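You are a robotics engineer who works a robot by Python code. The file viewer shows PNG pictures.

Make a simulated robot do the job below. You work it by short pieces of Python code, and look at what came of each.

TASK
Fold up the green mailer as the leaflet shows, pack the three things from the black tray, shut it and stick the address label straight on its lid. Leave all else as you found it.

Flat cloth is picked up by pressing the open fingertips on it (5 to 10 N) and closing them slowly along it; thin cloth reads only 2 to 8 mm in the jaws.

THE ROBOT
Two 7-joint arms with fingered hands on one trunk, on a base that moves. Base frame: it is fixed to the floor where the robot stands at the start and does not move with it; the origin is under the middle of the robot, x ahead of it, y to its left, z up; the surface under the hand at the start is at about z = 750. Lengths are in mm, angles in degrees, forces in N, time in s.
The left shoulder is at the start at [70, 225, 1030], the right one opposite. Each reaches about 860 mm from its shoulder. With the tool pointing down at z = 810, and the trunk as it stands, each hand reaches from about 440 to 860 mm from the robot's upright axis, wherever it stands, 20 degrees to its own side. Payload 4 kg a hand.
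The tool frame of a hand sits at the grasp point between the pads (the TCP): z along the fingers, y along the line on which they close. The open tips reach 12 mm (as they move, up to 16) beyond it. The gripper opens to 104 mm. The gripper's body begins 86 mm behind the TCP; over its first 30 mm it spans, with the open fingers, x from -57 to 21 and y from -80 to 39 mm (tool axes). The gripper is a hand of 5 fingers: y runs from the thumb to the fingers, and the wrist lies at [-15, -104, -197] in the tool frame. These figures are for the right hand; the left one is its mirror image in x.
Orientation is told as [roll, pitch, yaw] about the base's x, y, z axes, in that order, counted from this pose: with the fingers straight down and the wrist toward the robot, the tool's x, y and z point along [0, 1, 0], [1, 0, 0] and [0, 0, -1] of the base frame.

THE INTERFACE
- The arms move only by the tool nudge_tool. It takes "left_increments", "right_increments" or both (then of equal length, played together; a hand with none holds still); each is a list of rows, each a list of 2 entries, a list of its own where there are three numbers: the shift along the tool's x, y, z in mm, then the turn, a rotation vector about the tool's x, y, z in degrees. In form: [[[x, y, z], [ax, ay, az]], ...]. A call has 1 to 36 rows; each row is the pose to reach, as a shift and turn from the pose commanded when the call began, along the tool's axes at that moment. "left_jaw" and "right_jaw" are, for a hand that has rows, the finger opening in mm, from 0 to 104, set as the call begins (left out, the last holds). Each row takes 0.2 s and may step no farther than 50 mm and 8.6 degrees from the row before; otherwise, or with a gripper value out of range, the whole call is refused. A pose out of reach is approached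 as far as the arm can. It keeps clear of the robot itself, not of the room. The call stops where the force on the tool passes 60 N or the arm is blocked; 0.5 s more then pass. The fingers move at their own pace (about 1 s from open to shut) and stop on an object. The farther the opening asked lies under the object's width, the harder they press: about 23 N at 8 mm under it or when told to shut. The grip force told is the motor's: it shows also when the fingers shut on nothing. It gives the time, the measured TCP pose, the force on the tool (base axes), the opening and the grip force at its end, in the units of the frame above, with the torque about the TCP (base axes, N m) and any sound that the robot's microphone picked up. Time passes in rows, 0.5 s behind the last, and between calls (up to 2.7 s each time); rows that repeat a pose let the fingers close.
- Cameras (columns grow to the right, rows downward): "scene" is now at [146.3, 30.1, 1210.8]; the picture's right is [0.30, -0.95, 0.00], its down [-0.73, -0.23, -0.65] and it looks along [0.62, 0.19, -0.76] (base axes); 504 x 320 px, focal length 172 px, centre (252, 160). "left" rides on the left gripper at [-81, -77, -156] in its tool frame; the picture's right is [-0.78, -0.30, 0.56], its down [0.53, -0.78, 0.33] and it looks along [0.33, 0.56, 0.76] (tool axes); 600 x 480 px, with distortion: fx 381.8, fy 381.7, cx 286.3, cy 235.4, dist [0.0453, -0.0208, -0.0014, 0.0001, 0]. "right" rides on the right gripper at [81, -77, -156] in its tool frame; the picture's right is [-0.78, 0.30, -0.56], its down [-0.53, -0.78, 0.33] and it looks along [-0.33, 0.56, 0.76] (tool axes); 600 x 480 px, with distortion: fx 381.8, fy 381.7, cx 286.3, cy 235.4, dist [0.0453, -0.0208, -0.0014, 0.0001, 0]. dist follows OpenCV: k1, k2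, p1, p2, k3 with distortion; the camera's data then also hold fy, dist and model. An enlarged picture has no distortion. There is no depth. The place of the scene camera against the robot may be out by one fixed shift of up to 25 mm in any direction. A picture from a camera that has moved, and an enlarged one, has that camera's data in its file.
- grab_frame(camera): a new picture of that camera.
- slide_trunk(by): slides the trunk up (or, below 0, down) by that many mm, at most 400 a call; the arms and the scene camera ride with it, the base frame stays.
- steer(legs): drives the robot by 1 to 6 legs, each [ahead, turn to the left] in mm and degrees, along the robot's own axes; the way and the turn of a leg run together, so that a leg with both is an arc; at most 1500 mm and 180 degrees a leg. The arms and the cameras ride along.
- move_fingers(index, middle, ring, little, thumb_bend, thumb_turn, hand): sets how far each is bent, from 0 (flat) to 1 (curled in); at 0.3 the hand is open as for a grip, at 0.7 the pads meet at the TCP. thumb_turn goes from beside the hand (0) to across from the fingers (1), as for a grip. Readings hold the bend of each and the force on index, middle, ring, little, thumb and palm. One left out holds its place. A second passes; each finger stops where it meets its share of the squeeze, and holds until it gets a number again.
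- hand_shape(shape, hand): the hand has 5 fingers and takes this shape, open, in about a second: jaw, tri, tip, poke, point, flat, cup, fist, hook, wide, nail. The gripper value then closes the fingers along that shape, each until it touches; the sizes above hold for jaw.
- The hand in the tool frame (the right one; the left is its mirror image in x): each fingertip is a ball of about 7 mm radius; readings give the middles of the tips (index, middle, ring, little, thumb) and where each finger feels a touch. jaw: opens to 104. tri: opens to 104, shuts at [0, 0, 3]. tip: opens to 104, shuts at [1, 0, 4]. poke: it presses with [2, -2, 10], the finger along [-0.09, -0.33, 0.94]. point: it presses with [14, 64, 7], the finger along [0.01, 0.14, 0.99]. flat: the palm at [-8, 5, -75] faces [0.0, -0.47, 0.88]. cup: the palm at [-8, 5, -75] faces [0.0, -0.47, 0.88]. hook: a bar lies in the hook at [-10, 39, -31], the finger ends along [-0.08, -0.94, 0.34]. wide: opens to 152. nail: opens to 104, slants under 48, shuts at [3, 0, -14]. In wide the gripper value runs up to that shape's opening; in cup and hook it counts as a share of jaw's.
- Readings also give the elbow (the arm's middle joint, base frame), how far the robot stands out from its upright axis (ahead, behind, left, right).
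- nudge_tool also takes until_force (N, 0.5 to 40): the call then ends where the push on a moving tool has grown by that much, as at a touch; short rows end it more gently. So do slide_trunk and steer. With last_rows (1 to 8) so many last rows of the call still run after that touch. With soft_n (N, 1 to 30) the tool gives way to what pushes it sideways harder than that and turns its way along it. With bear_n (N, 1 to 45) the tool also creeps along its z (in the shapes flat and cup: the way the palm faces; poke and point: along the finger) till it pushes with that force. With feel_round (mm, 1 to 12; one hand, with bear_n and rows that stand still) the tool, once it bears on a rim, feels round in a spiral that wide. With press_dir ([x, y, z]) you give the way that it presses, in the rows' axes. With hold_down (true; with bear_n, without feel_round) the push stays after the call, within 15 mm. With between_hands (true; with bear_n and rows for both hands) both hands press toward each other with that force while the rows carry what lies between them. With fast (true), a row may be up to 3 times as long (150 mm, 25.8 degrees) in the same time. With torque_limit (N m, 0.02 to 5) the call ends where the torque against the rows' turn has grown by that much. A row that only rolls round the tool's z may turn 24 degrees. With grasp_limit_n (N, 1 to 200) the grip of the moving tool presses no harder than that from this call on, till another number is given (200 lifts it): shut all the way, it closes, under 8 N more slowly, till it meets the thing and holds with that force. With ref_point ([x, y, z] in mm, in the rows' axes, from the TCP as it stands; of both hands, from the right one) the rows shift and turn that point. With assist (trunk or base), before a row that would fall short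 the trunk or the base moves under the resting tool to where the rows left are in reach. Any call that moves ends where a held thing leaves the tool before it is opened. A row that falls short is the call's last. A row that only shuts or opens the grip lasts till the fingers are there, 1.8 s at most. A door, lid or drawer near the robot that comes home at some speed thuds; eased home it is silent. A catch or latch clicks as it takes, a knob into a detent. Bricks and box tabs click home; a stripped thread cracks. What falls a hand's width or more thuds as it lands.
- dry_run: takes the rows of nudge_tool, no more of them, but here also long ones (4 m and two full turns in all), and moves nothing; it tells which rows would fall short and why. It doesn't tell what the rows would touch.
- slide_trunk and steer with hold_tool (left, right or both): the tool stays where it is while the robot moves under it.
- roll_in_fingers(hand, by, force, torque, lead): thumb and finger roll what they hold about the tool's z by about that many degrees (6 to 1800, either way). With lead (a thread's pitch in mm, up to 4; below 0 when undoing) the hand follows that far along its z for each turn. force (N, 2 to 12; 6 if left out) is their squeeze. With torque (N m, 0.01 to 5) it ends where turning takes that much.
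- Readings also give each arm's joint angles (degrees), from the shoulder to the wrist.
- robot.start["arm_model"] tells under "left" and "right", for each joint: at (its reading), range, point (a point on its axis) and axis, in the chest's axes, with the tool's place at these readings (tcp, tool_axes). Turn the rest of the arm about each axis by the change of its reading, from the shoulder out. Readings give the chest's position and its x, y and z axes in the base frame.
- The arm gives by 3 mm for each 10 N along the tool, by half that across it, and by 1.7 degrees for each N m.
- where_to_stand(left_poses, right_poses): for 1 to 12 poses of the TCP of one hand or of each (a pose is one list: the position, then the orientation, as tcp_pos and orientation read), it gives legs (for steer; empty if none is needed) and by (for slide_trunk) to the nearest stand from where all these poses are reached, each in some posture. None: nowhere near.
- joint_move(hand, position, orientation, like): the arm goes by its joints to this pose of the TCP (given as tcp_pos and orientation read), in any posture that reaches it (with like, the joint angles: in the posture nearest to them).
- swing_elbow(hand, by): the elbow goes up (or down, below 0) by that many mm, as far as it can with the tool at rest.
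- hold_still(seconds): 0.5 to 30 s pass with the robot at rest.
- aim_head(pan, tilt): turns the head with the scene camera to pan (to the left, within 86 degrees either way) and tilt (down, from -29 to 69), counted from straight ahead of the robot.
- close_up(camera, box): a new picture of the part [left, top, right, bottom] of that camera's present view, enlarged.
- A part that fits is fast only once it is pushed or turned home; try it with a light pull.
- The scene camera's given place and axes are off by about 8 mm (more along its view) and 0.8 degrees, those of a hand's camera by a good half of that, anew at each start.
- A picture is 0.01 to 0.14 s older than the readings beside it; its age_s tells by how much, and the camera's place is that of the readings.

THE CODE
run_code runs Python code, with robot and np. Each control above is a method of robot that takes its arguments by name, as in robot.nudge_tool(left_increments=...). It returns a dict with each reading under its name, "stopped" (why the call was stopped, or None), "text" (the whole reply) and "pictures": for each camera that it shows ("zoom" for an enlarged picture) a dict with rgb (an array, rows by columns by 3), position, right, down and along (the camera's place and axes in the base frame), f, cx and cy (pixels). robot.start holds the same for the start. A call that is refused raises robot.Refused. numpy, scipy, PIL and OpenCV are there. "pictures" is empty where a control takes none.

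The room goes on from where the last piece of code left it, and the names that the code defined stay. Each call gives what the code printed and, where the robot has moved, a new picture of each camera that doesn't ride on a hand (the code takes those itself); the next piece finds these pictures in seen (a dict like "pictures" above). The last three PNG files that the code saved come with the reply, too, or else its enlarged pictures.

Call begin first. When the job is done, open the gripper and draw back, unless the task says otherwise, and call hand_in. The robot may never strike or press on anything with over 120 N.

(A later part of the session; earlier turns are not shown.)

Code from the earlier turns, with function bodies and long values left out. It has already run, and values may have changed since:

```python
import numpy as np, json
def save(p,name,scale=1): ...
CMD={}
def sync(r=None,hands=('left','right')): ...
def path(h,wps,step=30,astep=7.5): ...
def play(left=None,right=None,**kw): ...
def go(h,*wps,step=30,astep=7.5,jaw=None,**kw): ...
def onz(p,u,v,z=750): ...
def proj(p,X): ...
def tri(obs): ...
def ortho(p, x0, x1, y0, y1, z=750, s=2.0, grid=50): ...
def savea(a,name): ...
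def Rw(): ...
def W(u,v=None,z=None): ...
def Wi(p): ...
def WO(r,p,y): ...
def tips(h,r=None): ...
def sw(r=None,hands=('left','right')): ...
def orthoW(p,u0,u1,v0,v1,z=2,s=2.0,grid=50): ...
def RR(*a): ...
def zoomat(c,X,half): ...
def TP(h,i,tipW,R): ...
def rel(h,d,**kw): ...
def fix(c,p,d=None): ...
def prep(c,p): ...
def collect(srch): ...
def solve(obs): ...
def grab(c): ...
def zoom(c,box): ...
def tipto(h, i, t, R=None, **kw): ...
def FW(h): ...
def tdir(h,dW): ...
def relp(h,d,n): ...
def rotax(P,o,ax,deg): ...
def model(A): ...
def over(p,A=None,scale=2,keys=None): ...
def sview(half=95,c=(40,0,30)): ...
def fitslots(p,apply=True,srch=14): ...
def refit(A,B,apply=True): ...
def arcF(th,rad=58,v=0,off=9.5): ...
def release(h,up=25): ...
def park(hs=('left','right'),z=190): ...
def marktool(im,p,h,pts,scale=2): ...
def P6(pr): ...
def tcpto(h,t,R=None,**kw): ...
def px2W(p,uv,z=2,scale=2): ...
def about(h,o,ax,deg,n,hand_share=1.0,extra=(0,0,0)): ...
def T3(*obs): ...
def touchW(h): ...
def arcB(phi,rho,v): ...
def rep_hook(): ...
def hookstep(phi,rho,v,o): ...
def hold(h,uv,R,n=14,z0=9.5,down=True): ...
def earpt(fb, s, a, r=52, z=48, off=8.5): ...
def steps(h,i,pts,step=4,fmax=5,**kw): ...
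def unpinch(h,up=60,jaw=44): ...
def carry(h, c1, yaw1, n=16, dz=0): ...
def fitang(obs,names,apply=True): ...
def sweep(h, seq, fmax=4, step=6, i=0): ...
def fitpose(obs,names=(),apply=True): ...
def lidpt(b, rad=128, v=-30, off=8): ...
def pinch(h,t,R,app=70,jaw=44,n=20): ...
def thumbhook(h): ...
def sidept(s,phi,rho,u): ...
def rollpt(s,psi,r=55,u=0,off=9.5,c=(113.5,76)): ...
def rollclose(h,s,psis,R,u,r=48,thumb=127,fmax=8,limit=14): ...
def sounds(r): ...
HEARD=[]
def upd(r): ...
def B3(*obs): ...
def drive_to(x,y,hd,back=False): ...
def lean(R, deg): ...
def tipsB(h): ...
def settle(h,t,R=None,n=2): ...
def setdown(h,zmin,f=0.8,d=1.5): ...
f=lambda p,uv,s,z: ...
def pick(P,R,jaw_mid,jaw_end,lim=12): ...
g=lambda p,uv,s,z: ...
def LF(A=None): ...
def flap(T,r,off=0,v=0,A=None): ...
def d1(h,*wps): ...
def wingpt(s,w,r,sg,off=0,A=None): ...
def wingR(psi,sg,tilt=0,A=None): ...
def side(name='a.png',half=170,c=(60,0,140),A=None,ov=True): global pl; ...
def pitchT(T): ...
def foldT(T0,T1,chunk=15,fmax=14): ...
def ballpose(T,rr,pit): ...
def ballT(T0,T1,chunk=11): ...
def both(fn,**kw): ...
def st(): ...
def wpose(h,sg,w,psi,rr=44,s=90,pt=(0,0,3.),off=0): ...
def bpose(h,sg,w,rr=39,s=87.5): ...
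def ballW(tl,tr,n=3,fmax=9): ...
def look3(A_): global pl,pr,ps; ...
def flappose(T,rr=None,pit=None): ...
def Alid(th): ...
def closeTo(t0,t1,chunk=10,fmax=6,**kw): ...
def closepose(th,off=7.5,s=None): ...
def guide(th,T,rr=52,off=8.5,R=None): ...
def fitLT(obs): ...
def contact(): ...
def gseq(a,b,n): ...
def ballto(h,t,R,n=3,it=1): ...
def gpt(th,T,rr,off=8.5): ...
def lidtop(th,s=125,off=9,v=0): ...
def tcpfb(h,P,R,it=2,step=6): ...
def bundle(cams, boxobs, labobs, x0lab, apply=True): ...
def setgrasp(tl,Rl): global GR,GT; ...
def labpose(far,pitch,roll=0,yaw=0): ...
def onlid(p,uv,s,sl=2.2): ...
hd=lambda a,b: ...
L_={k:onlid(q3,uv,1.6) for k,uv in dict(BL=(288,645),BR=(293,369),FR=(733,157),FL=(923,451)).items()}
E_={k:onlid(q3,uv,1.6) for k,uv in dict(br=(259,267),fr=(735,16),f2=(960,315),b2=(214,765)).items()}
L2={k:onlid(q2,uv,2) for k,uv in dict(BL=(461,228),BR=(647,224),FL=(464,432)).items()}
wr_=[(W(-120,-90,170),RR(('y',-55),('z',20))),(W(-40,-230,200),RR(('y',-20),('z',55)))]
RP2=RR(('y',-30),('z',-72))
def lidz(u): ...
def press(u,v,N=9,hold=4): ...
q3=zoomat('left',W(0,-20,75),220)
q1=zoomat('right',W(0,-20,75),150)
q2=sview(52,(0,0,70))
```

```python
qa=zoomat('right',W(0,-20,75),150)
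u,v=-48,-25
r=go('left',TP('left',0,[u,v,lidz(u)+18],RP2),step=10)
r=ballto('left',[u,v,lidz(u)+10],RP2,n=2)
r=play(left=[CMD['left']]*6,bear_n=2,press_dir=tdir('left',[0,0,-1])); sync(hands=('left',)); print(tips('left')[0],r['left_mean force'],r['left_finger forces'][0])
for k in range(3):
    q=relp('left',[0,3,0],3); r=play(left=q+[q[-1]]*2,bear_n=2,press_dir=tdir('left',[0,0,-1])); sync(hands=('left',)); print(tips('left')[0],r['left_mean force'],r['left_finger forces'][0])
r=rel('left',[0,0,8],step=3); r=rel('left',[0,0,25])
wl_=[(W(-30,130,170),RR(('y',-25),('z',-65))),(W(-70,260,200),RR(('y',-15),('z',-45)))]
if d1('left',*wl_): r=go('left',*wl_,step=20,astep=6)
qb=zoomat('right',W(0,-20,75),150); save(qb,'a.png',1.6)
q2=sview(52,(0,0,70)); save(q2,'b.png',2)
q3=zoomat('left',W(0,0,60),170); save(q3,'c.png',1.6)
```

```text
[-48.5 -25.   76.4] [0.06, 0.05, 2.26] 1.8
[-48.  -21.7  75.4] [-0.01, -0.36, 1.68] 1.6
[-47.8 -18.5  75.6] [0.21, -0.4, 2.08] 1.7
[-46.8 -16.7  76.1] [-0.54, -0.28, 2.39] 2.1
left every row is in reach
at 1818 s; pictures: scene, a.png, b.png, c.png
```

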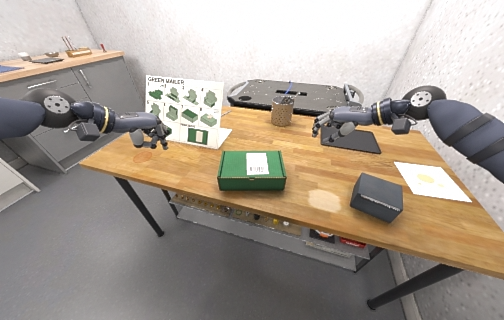

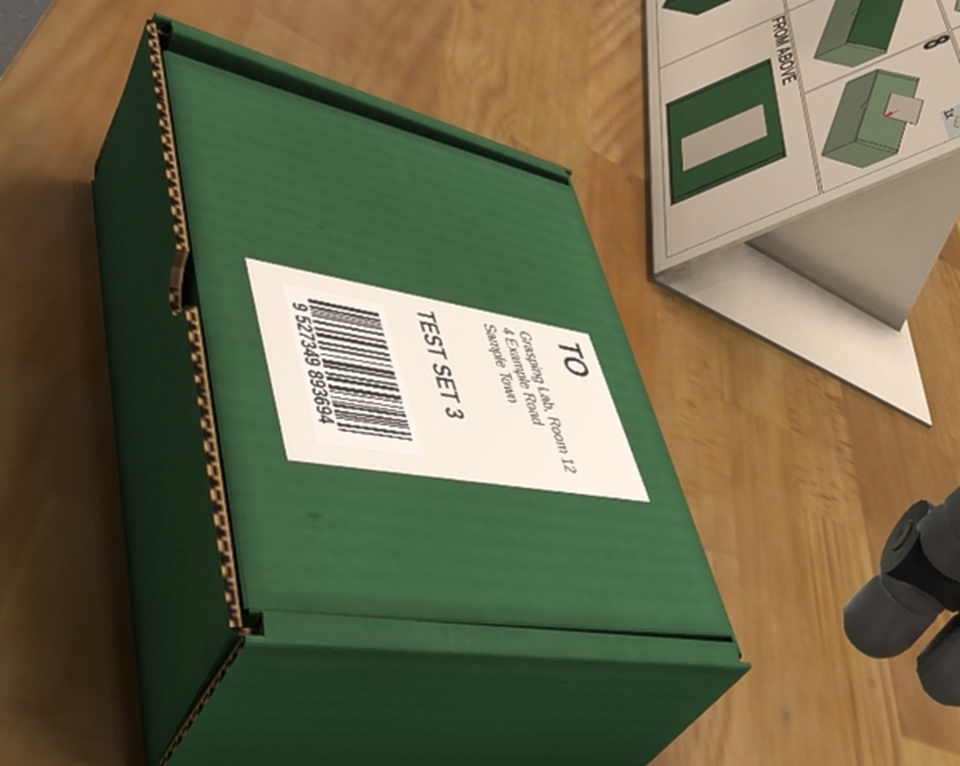

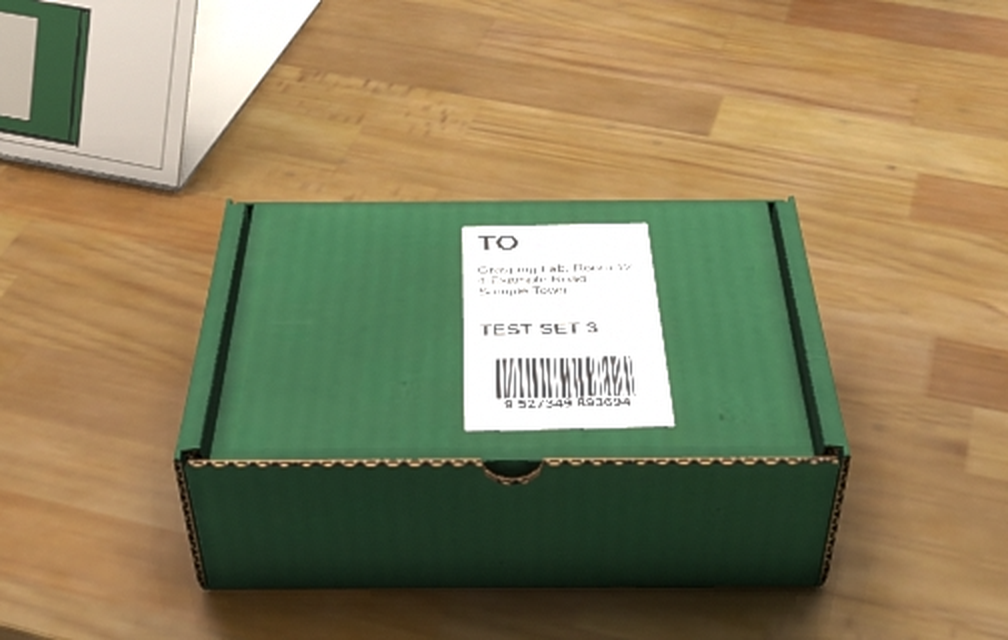

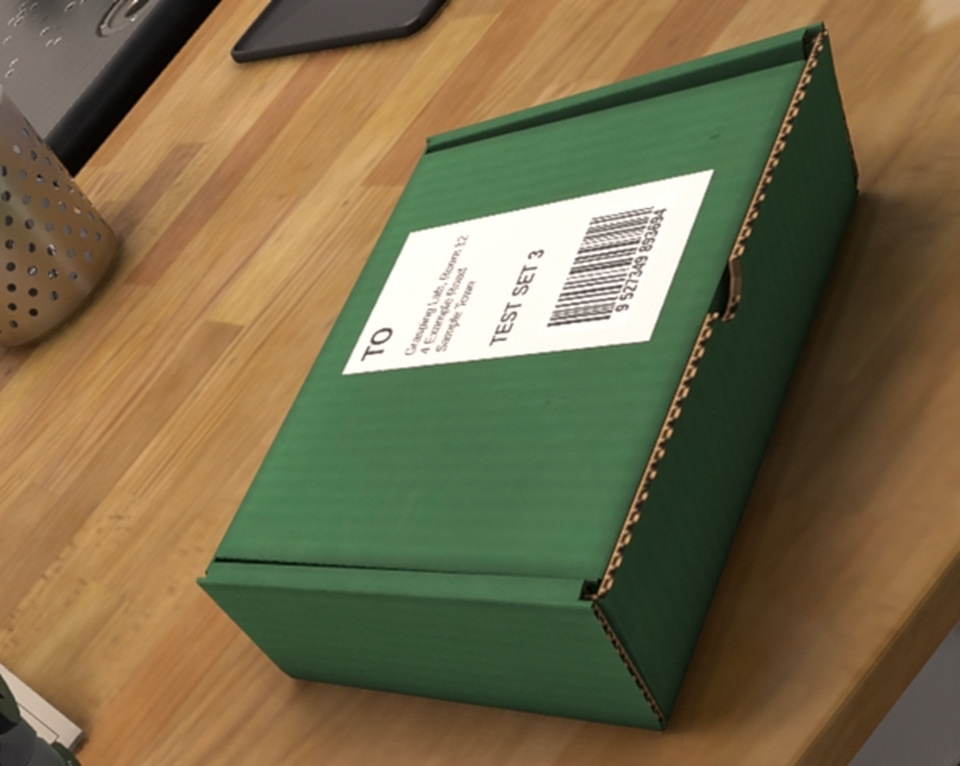

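```python
r=go('left',(W(-30,130,170),RR(('y',-25),('z',-65))),TP('left',0,[-2,-19,110],RP2),step=20,astep=6)
press(-2,-19,N=15,hold=8)
u,v=-2,-19
r=ballto('left',[u,v,lidz(u)+10],RP2,n=3)
r=play(left=[CMD['left']]*7,bear_n=7,press_dir=tdir('left',[0,0,-1])); print(tips('left')[0],r['left_mean force'],r['left_finger forces'][0])
sync(hands=('left',)); r=play(left=[CMD['left']]*4,bear_n=7,press_dir=tdir('left',[0,0,-1]))
p,R=np.array(r['left_tcp_pos']),CMD['left'][1]
for k in range(1,5):
    q=[(p+Rw()@np.array([1.8*k,0,-2.2]),R)]*3; r=play(left=q); print(tips('left')[0],FW('left'),r['left_mean force'],r['left_finger forces'][0])
sync(hands=('left',)); r=rel('left',[0,0,8],step=3); r=rel('left',[0,0,25])
r=go('left',*wl_,step=20,astep=6)
qc=zoomat('right',W(0,-20,75),150); save(qc,'a.png',1.6)
q2=sview(52,(0,0,70)); save(q2,'b.png',2)
```

```text
(-2, -19) [ -0.3 -19.   77.6] [-1.4  1.9 15.4] [14.9, 0.0, 0.0, 0.0, 0.1, 0.1] None
NOTE left off by 8.2
NOTE left off by 12.0
[ -0.7 -20.9  75.9] [-2.73, 1.36, 7.08] 6.0
[  1.3 -22.3  77.6] [-1.9  1.5 10.3] [-3.2, 1.77, 9.21] 9.8
[  2.2 -22.1  76.6] [-2.2 -1.9  8. ] [-2.73, -1.2, 8.8] 8.3
[  3.6 -21.   76.4] [-3.1 -1.6 10.1] [-3.3, -1.75, 9.47] 9.9
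[  4.8 -23.   78.7] [-4.4  2.  10.5] [-3.99, 0.04, 9.9] 9.8
NOTE left off by 8.0
at 1842 s; pictures: scene, a.png, b.png
```

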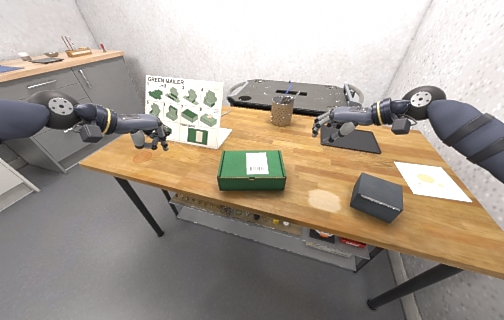

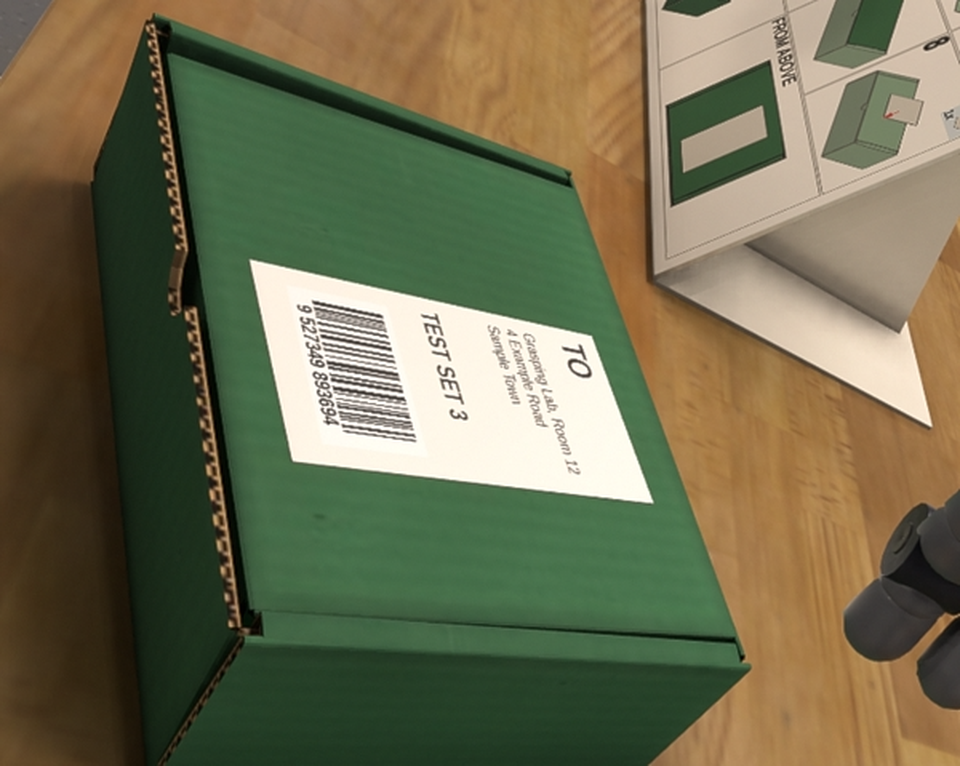

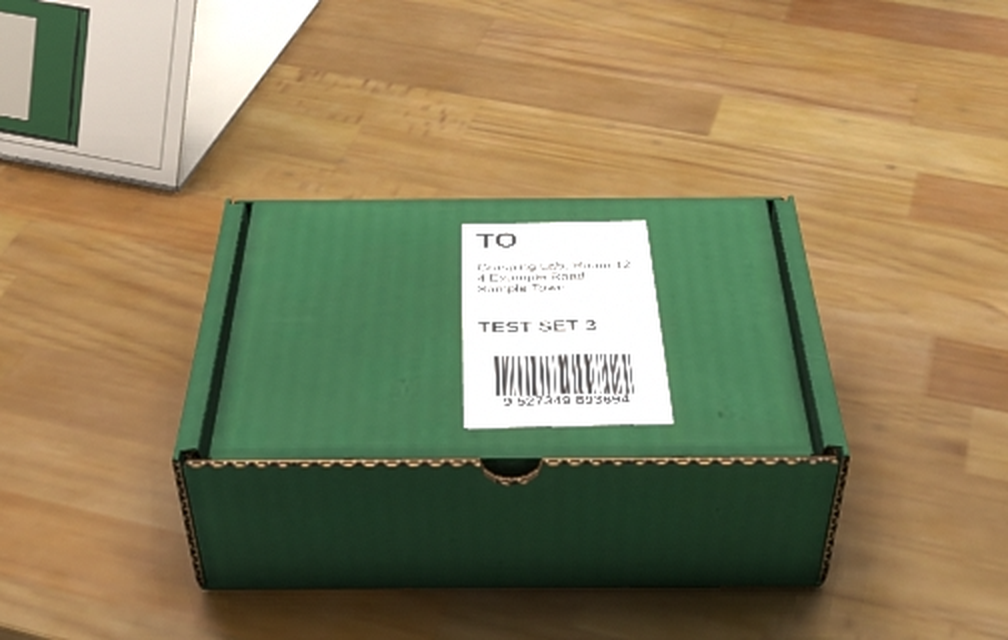

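```python
upd(robot.hand_shape(shape='jaw',hand='left')); upd(robot.hand_shape(shape='jaw',hand='right')); sync()
qd0=zoomat('right',W(0,-20,75),150)
for k in range(2): upd(robot.hold_still(seconds=30))
qd=zoomat('right',W(0,-20,75),150); save(qd,'a.png',1.6)
print('diff',np.abs(qd['rgb'].astype(float)-qd0['rgb'].astype(float)).mean())
wl2=[(W(-130,300,230),RR(('z',-15)))]; wr2=[(W(-130,-230,240),RR(('z',15)))]
if d1('left',*wl2) and d1('right',*wr2):
    r=play(left=path('left',wl2),right=path('right',wr2),left_jaw=104,right_jaw=104); print(r['right_elbow'],r['left_gripper_width'],r['right_gripper_width'])
upd(robot.aim_head(pan=-12,tilt=40))
p1=grab('scene'); p0=robot.start['pictures']['scene']
try: p0=fix('scene',dict(p0))
except Exception as e: print(e)
savea(np.hstack([ortho(p0,350,1250,-560,800,s=0.55,grid=100),ortho(p1,350,1250,-560,800,s=0.55,grid=100)]),'b.png')
```

```text
diff 2.910970772442589
left left hand would fall short: row 1 (row 1: joint 6, 7 at its end (1 is at the shoulder); short by 31.0 mm and 12.0 degrees; another posture of the arm reaches the last pose; with assist the robot looks for a place from which the rows are in reach)
at 1910 s; pictures: scene, a.png, b.png
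```

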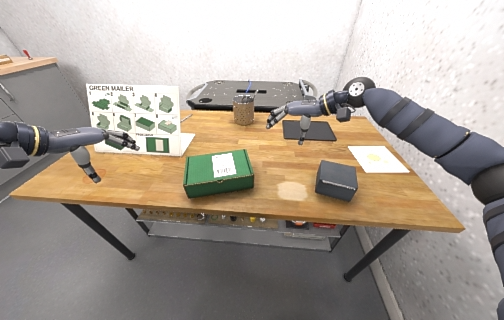

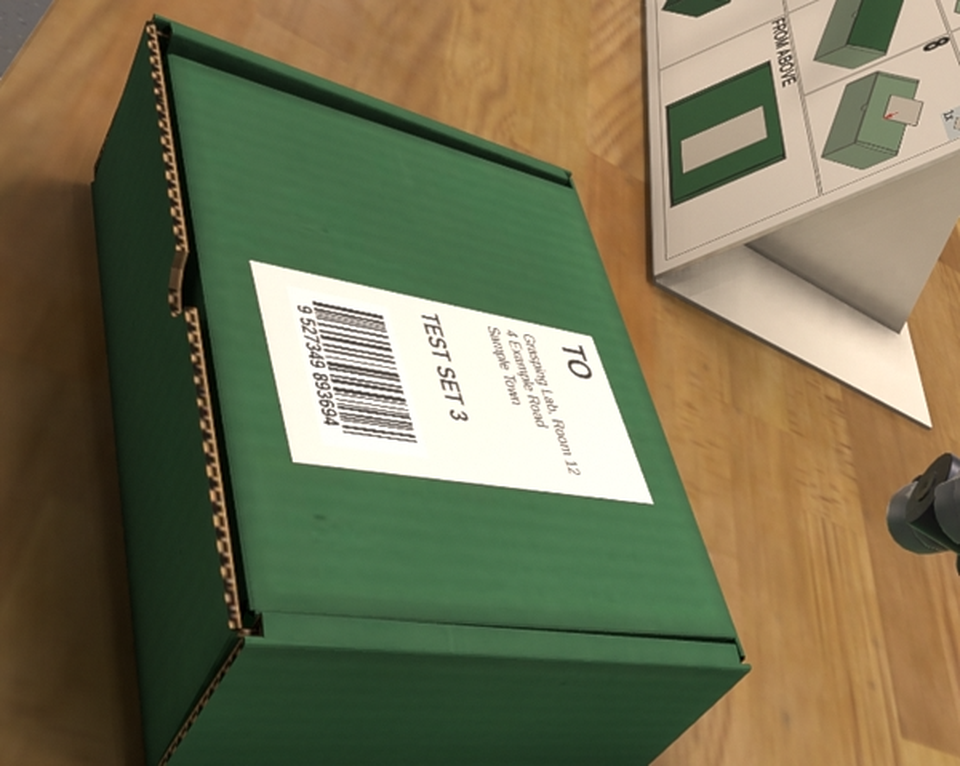

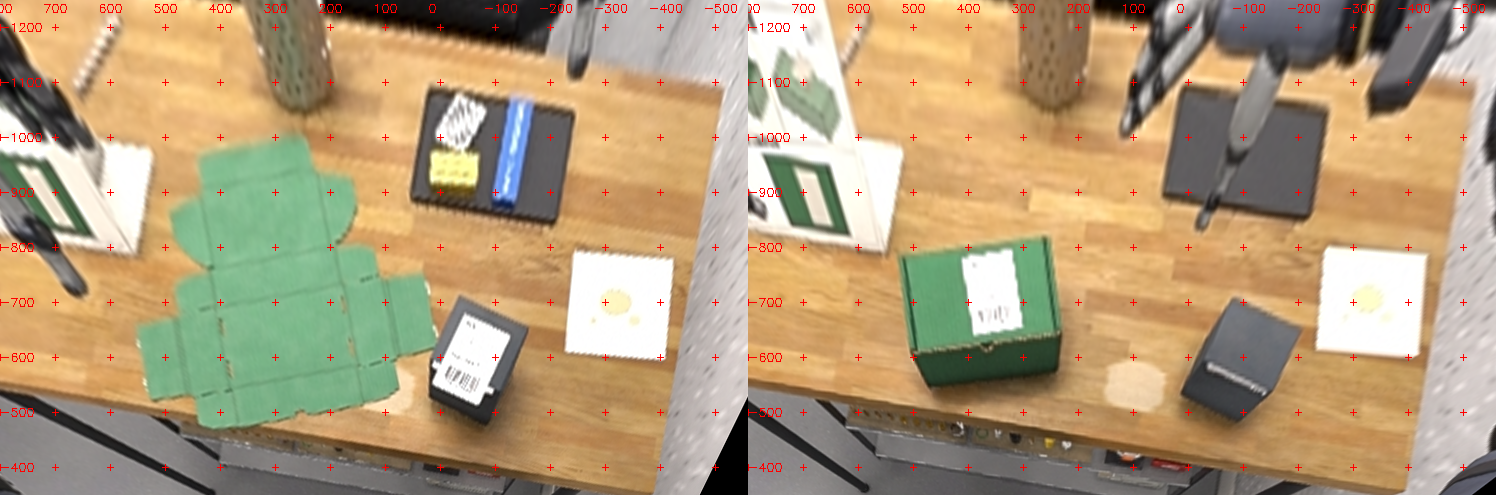

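```python
sync()
r=play(left=relp('left',[0,10,25],3),right=relp('right',[-20,0,30],3),left_jaw=104,right_jaw=104)
r=upd(robot.steer(legs=[[-120,0]])); sync(); print(r['stopped'],r['robot x, y, heading'],Wi(r['left_tcp_pos']),Wi(r['right_tcp_pos']),r['left_gripper_width'],r['right_gripper_width'],r['right_elbow'],r['stops so far'])
upd(robot.aim_head(pan=0,tilt=38))
save(sview(48,(0,0,60)),'a.png',2)
```

```text
None [-142.1, 273.0, 7.3] [-182.   270.5  217. ] [-178.1 -228.   227.3] 98.2 97.0 [165.4, -199.3, 1042.1] 1
at 1917 s; pictures: scene, a.png
```

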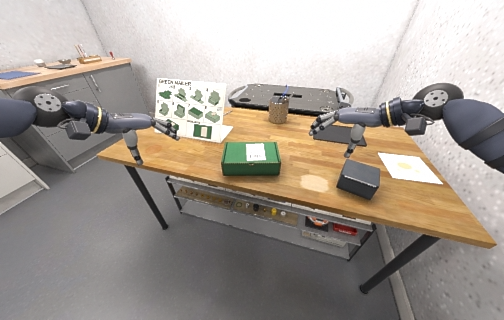

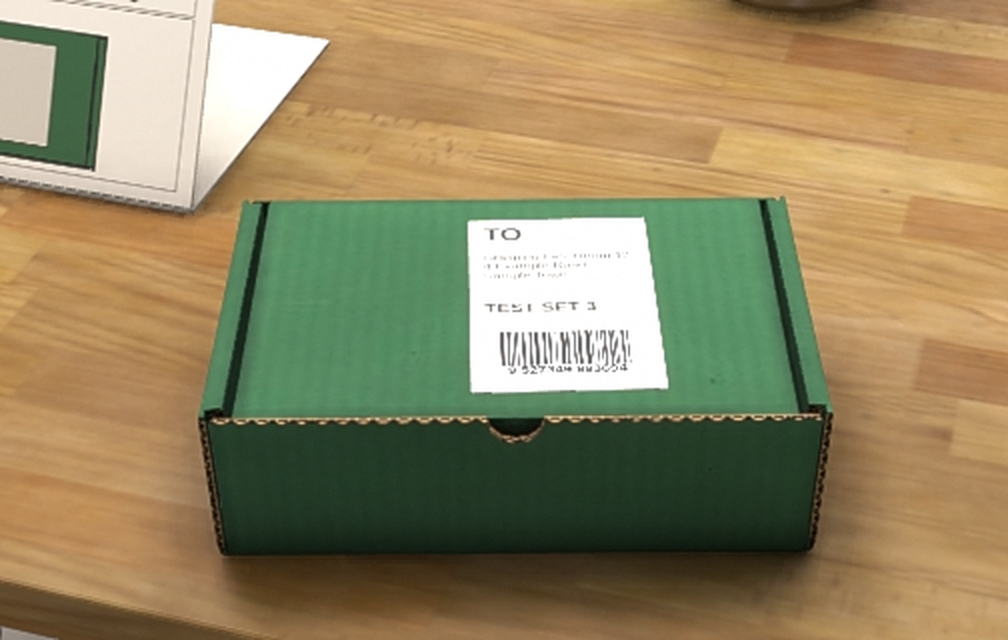

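Request:
hand_in()

```text
Handed in.
```

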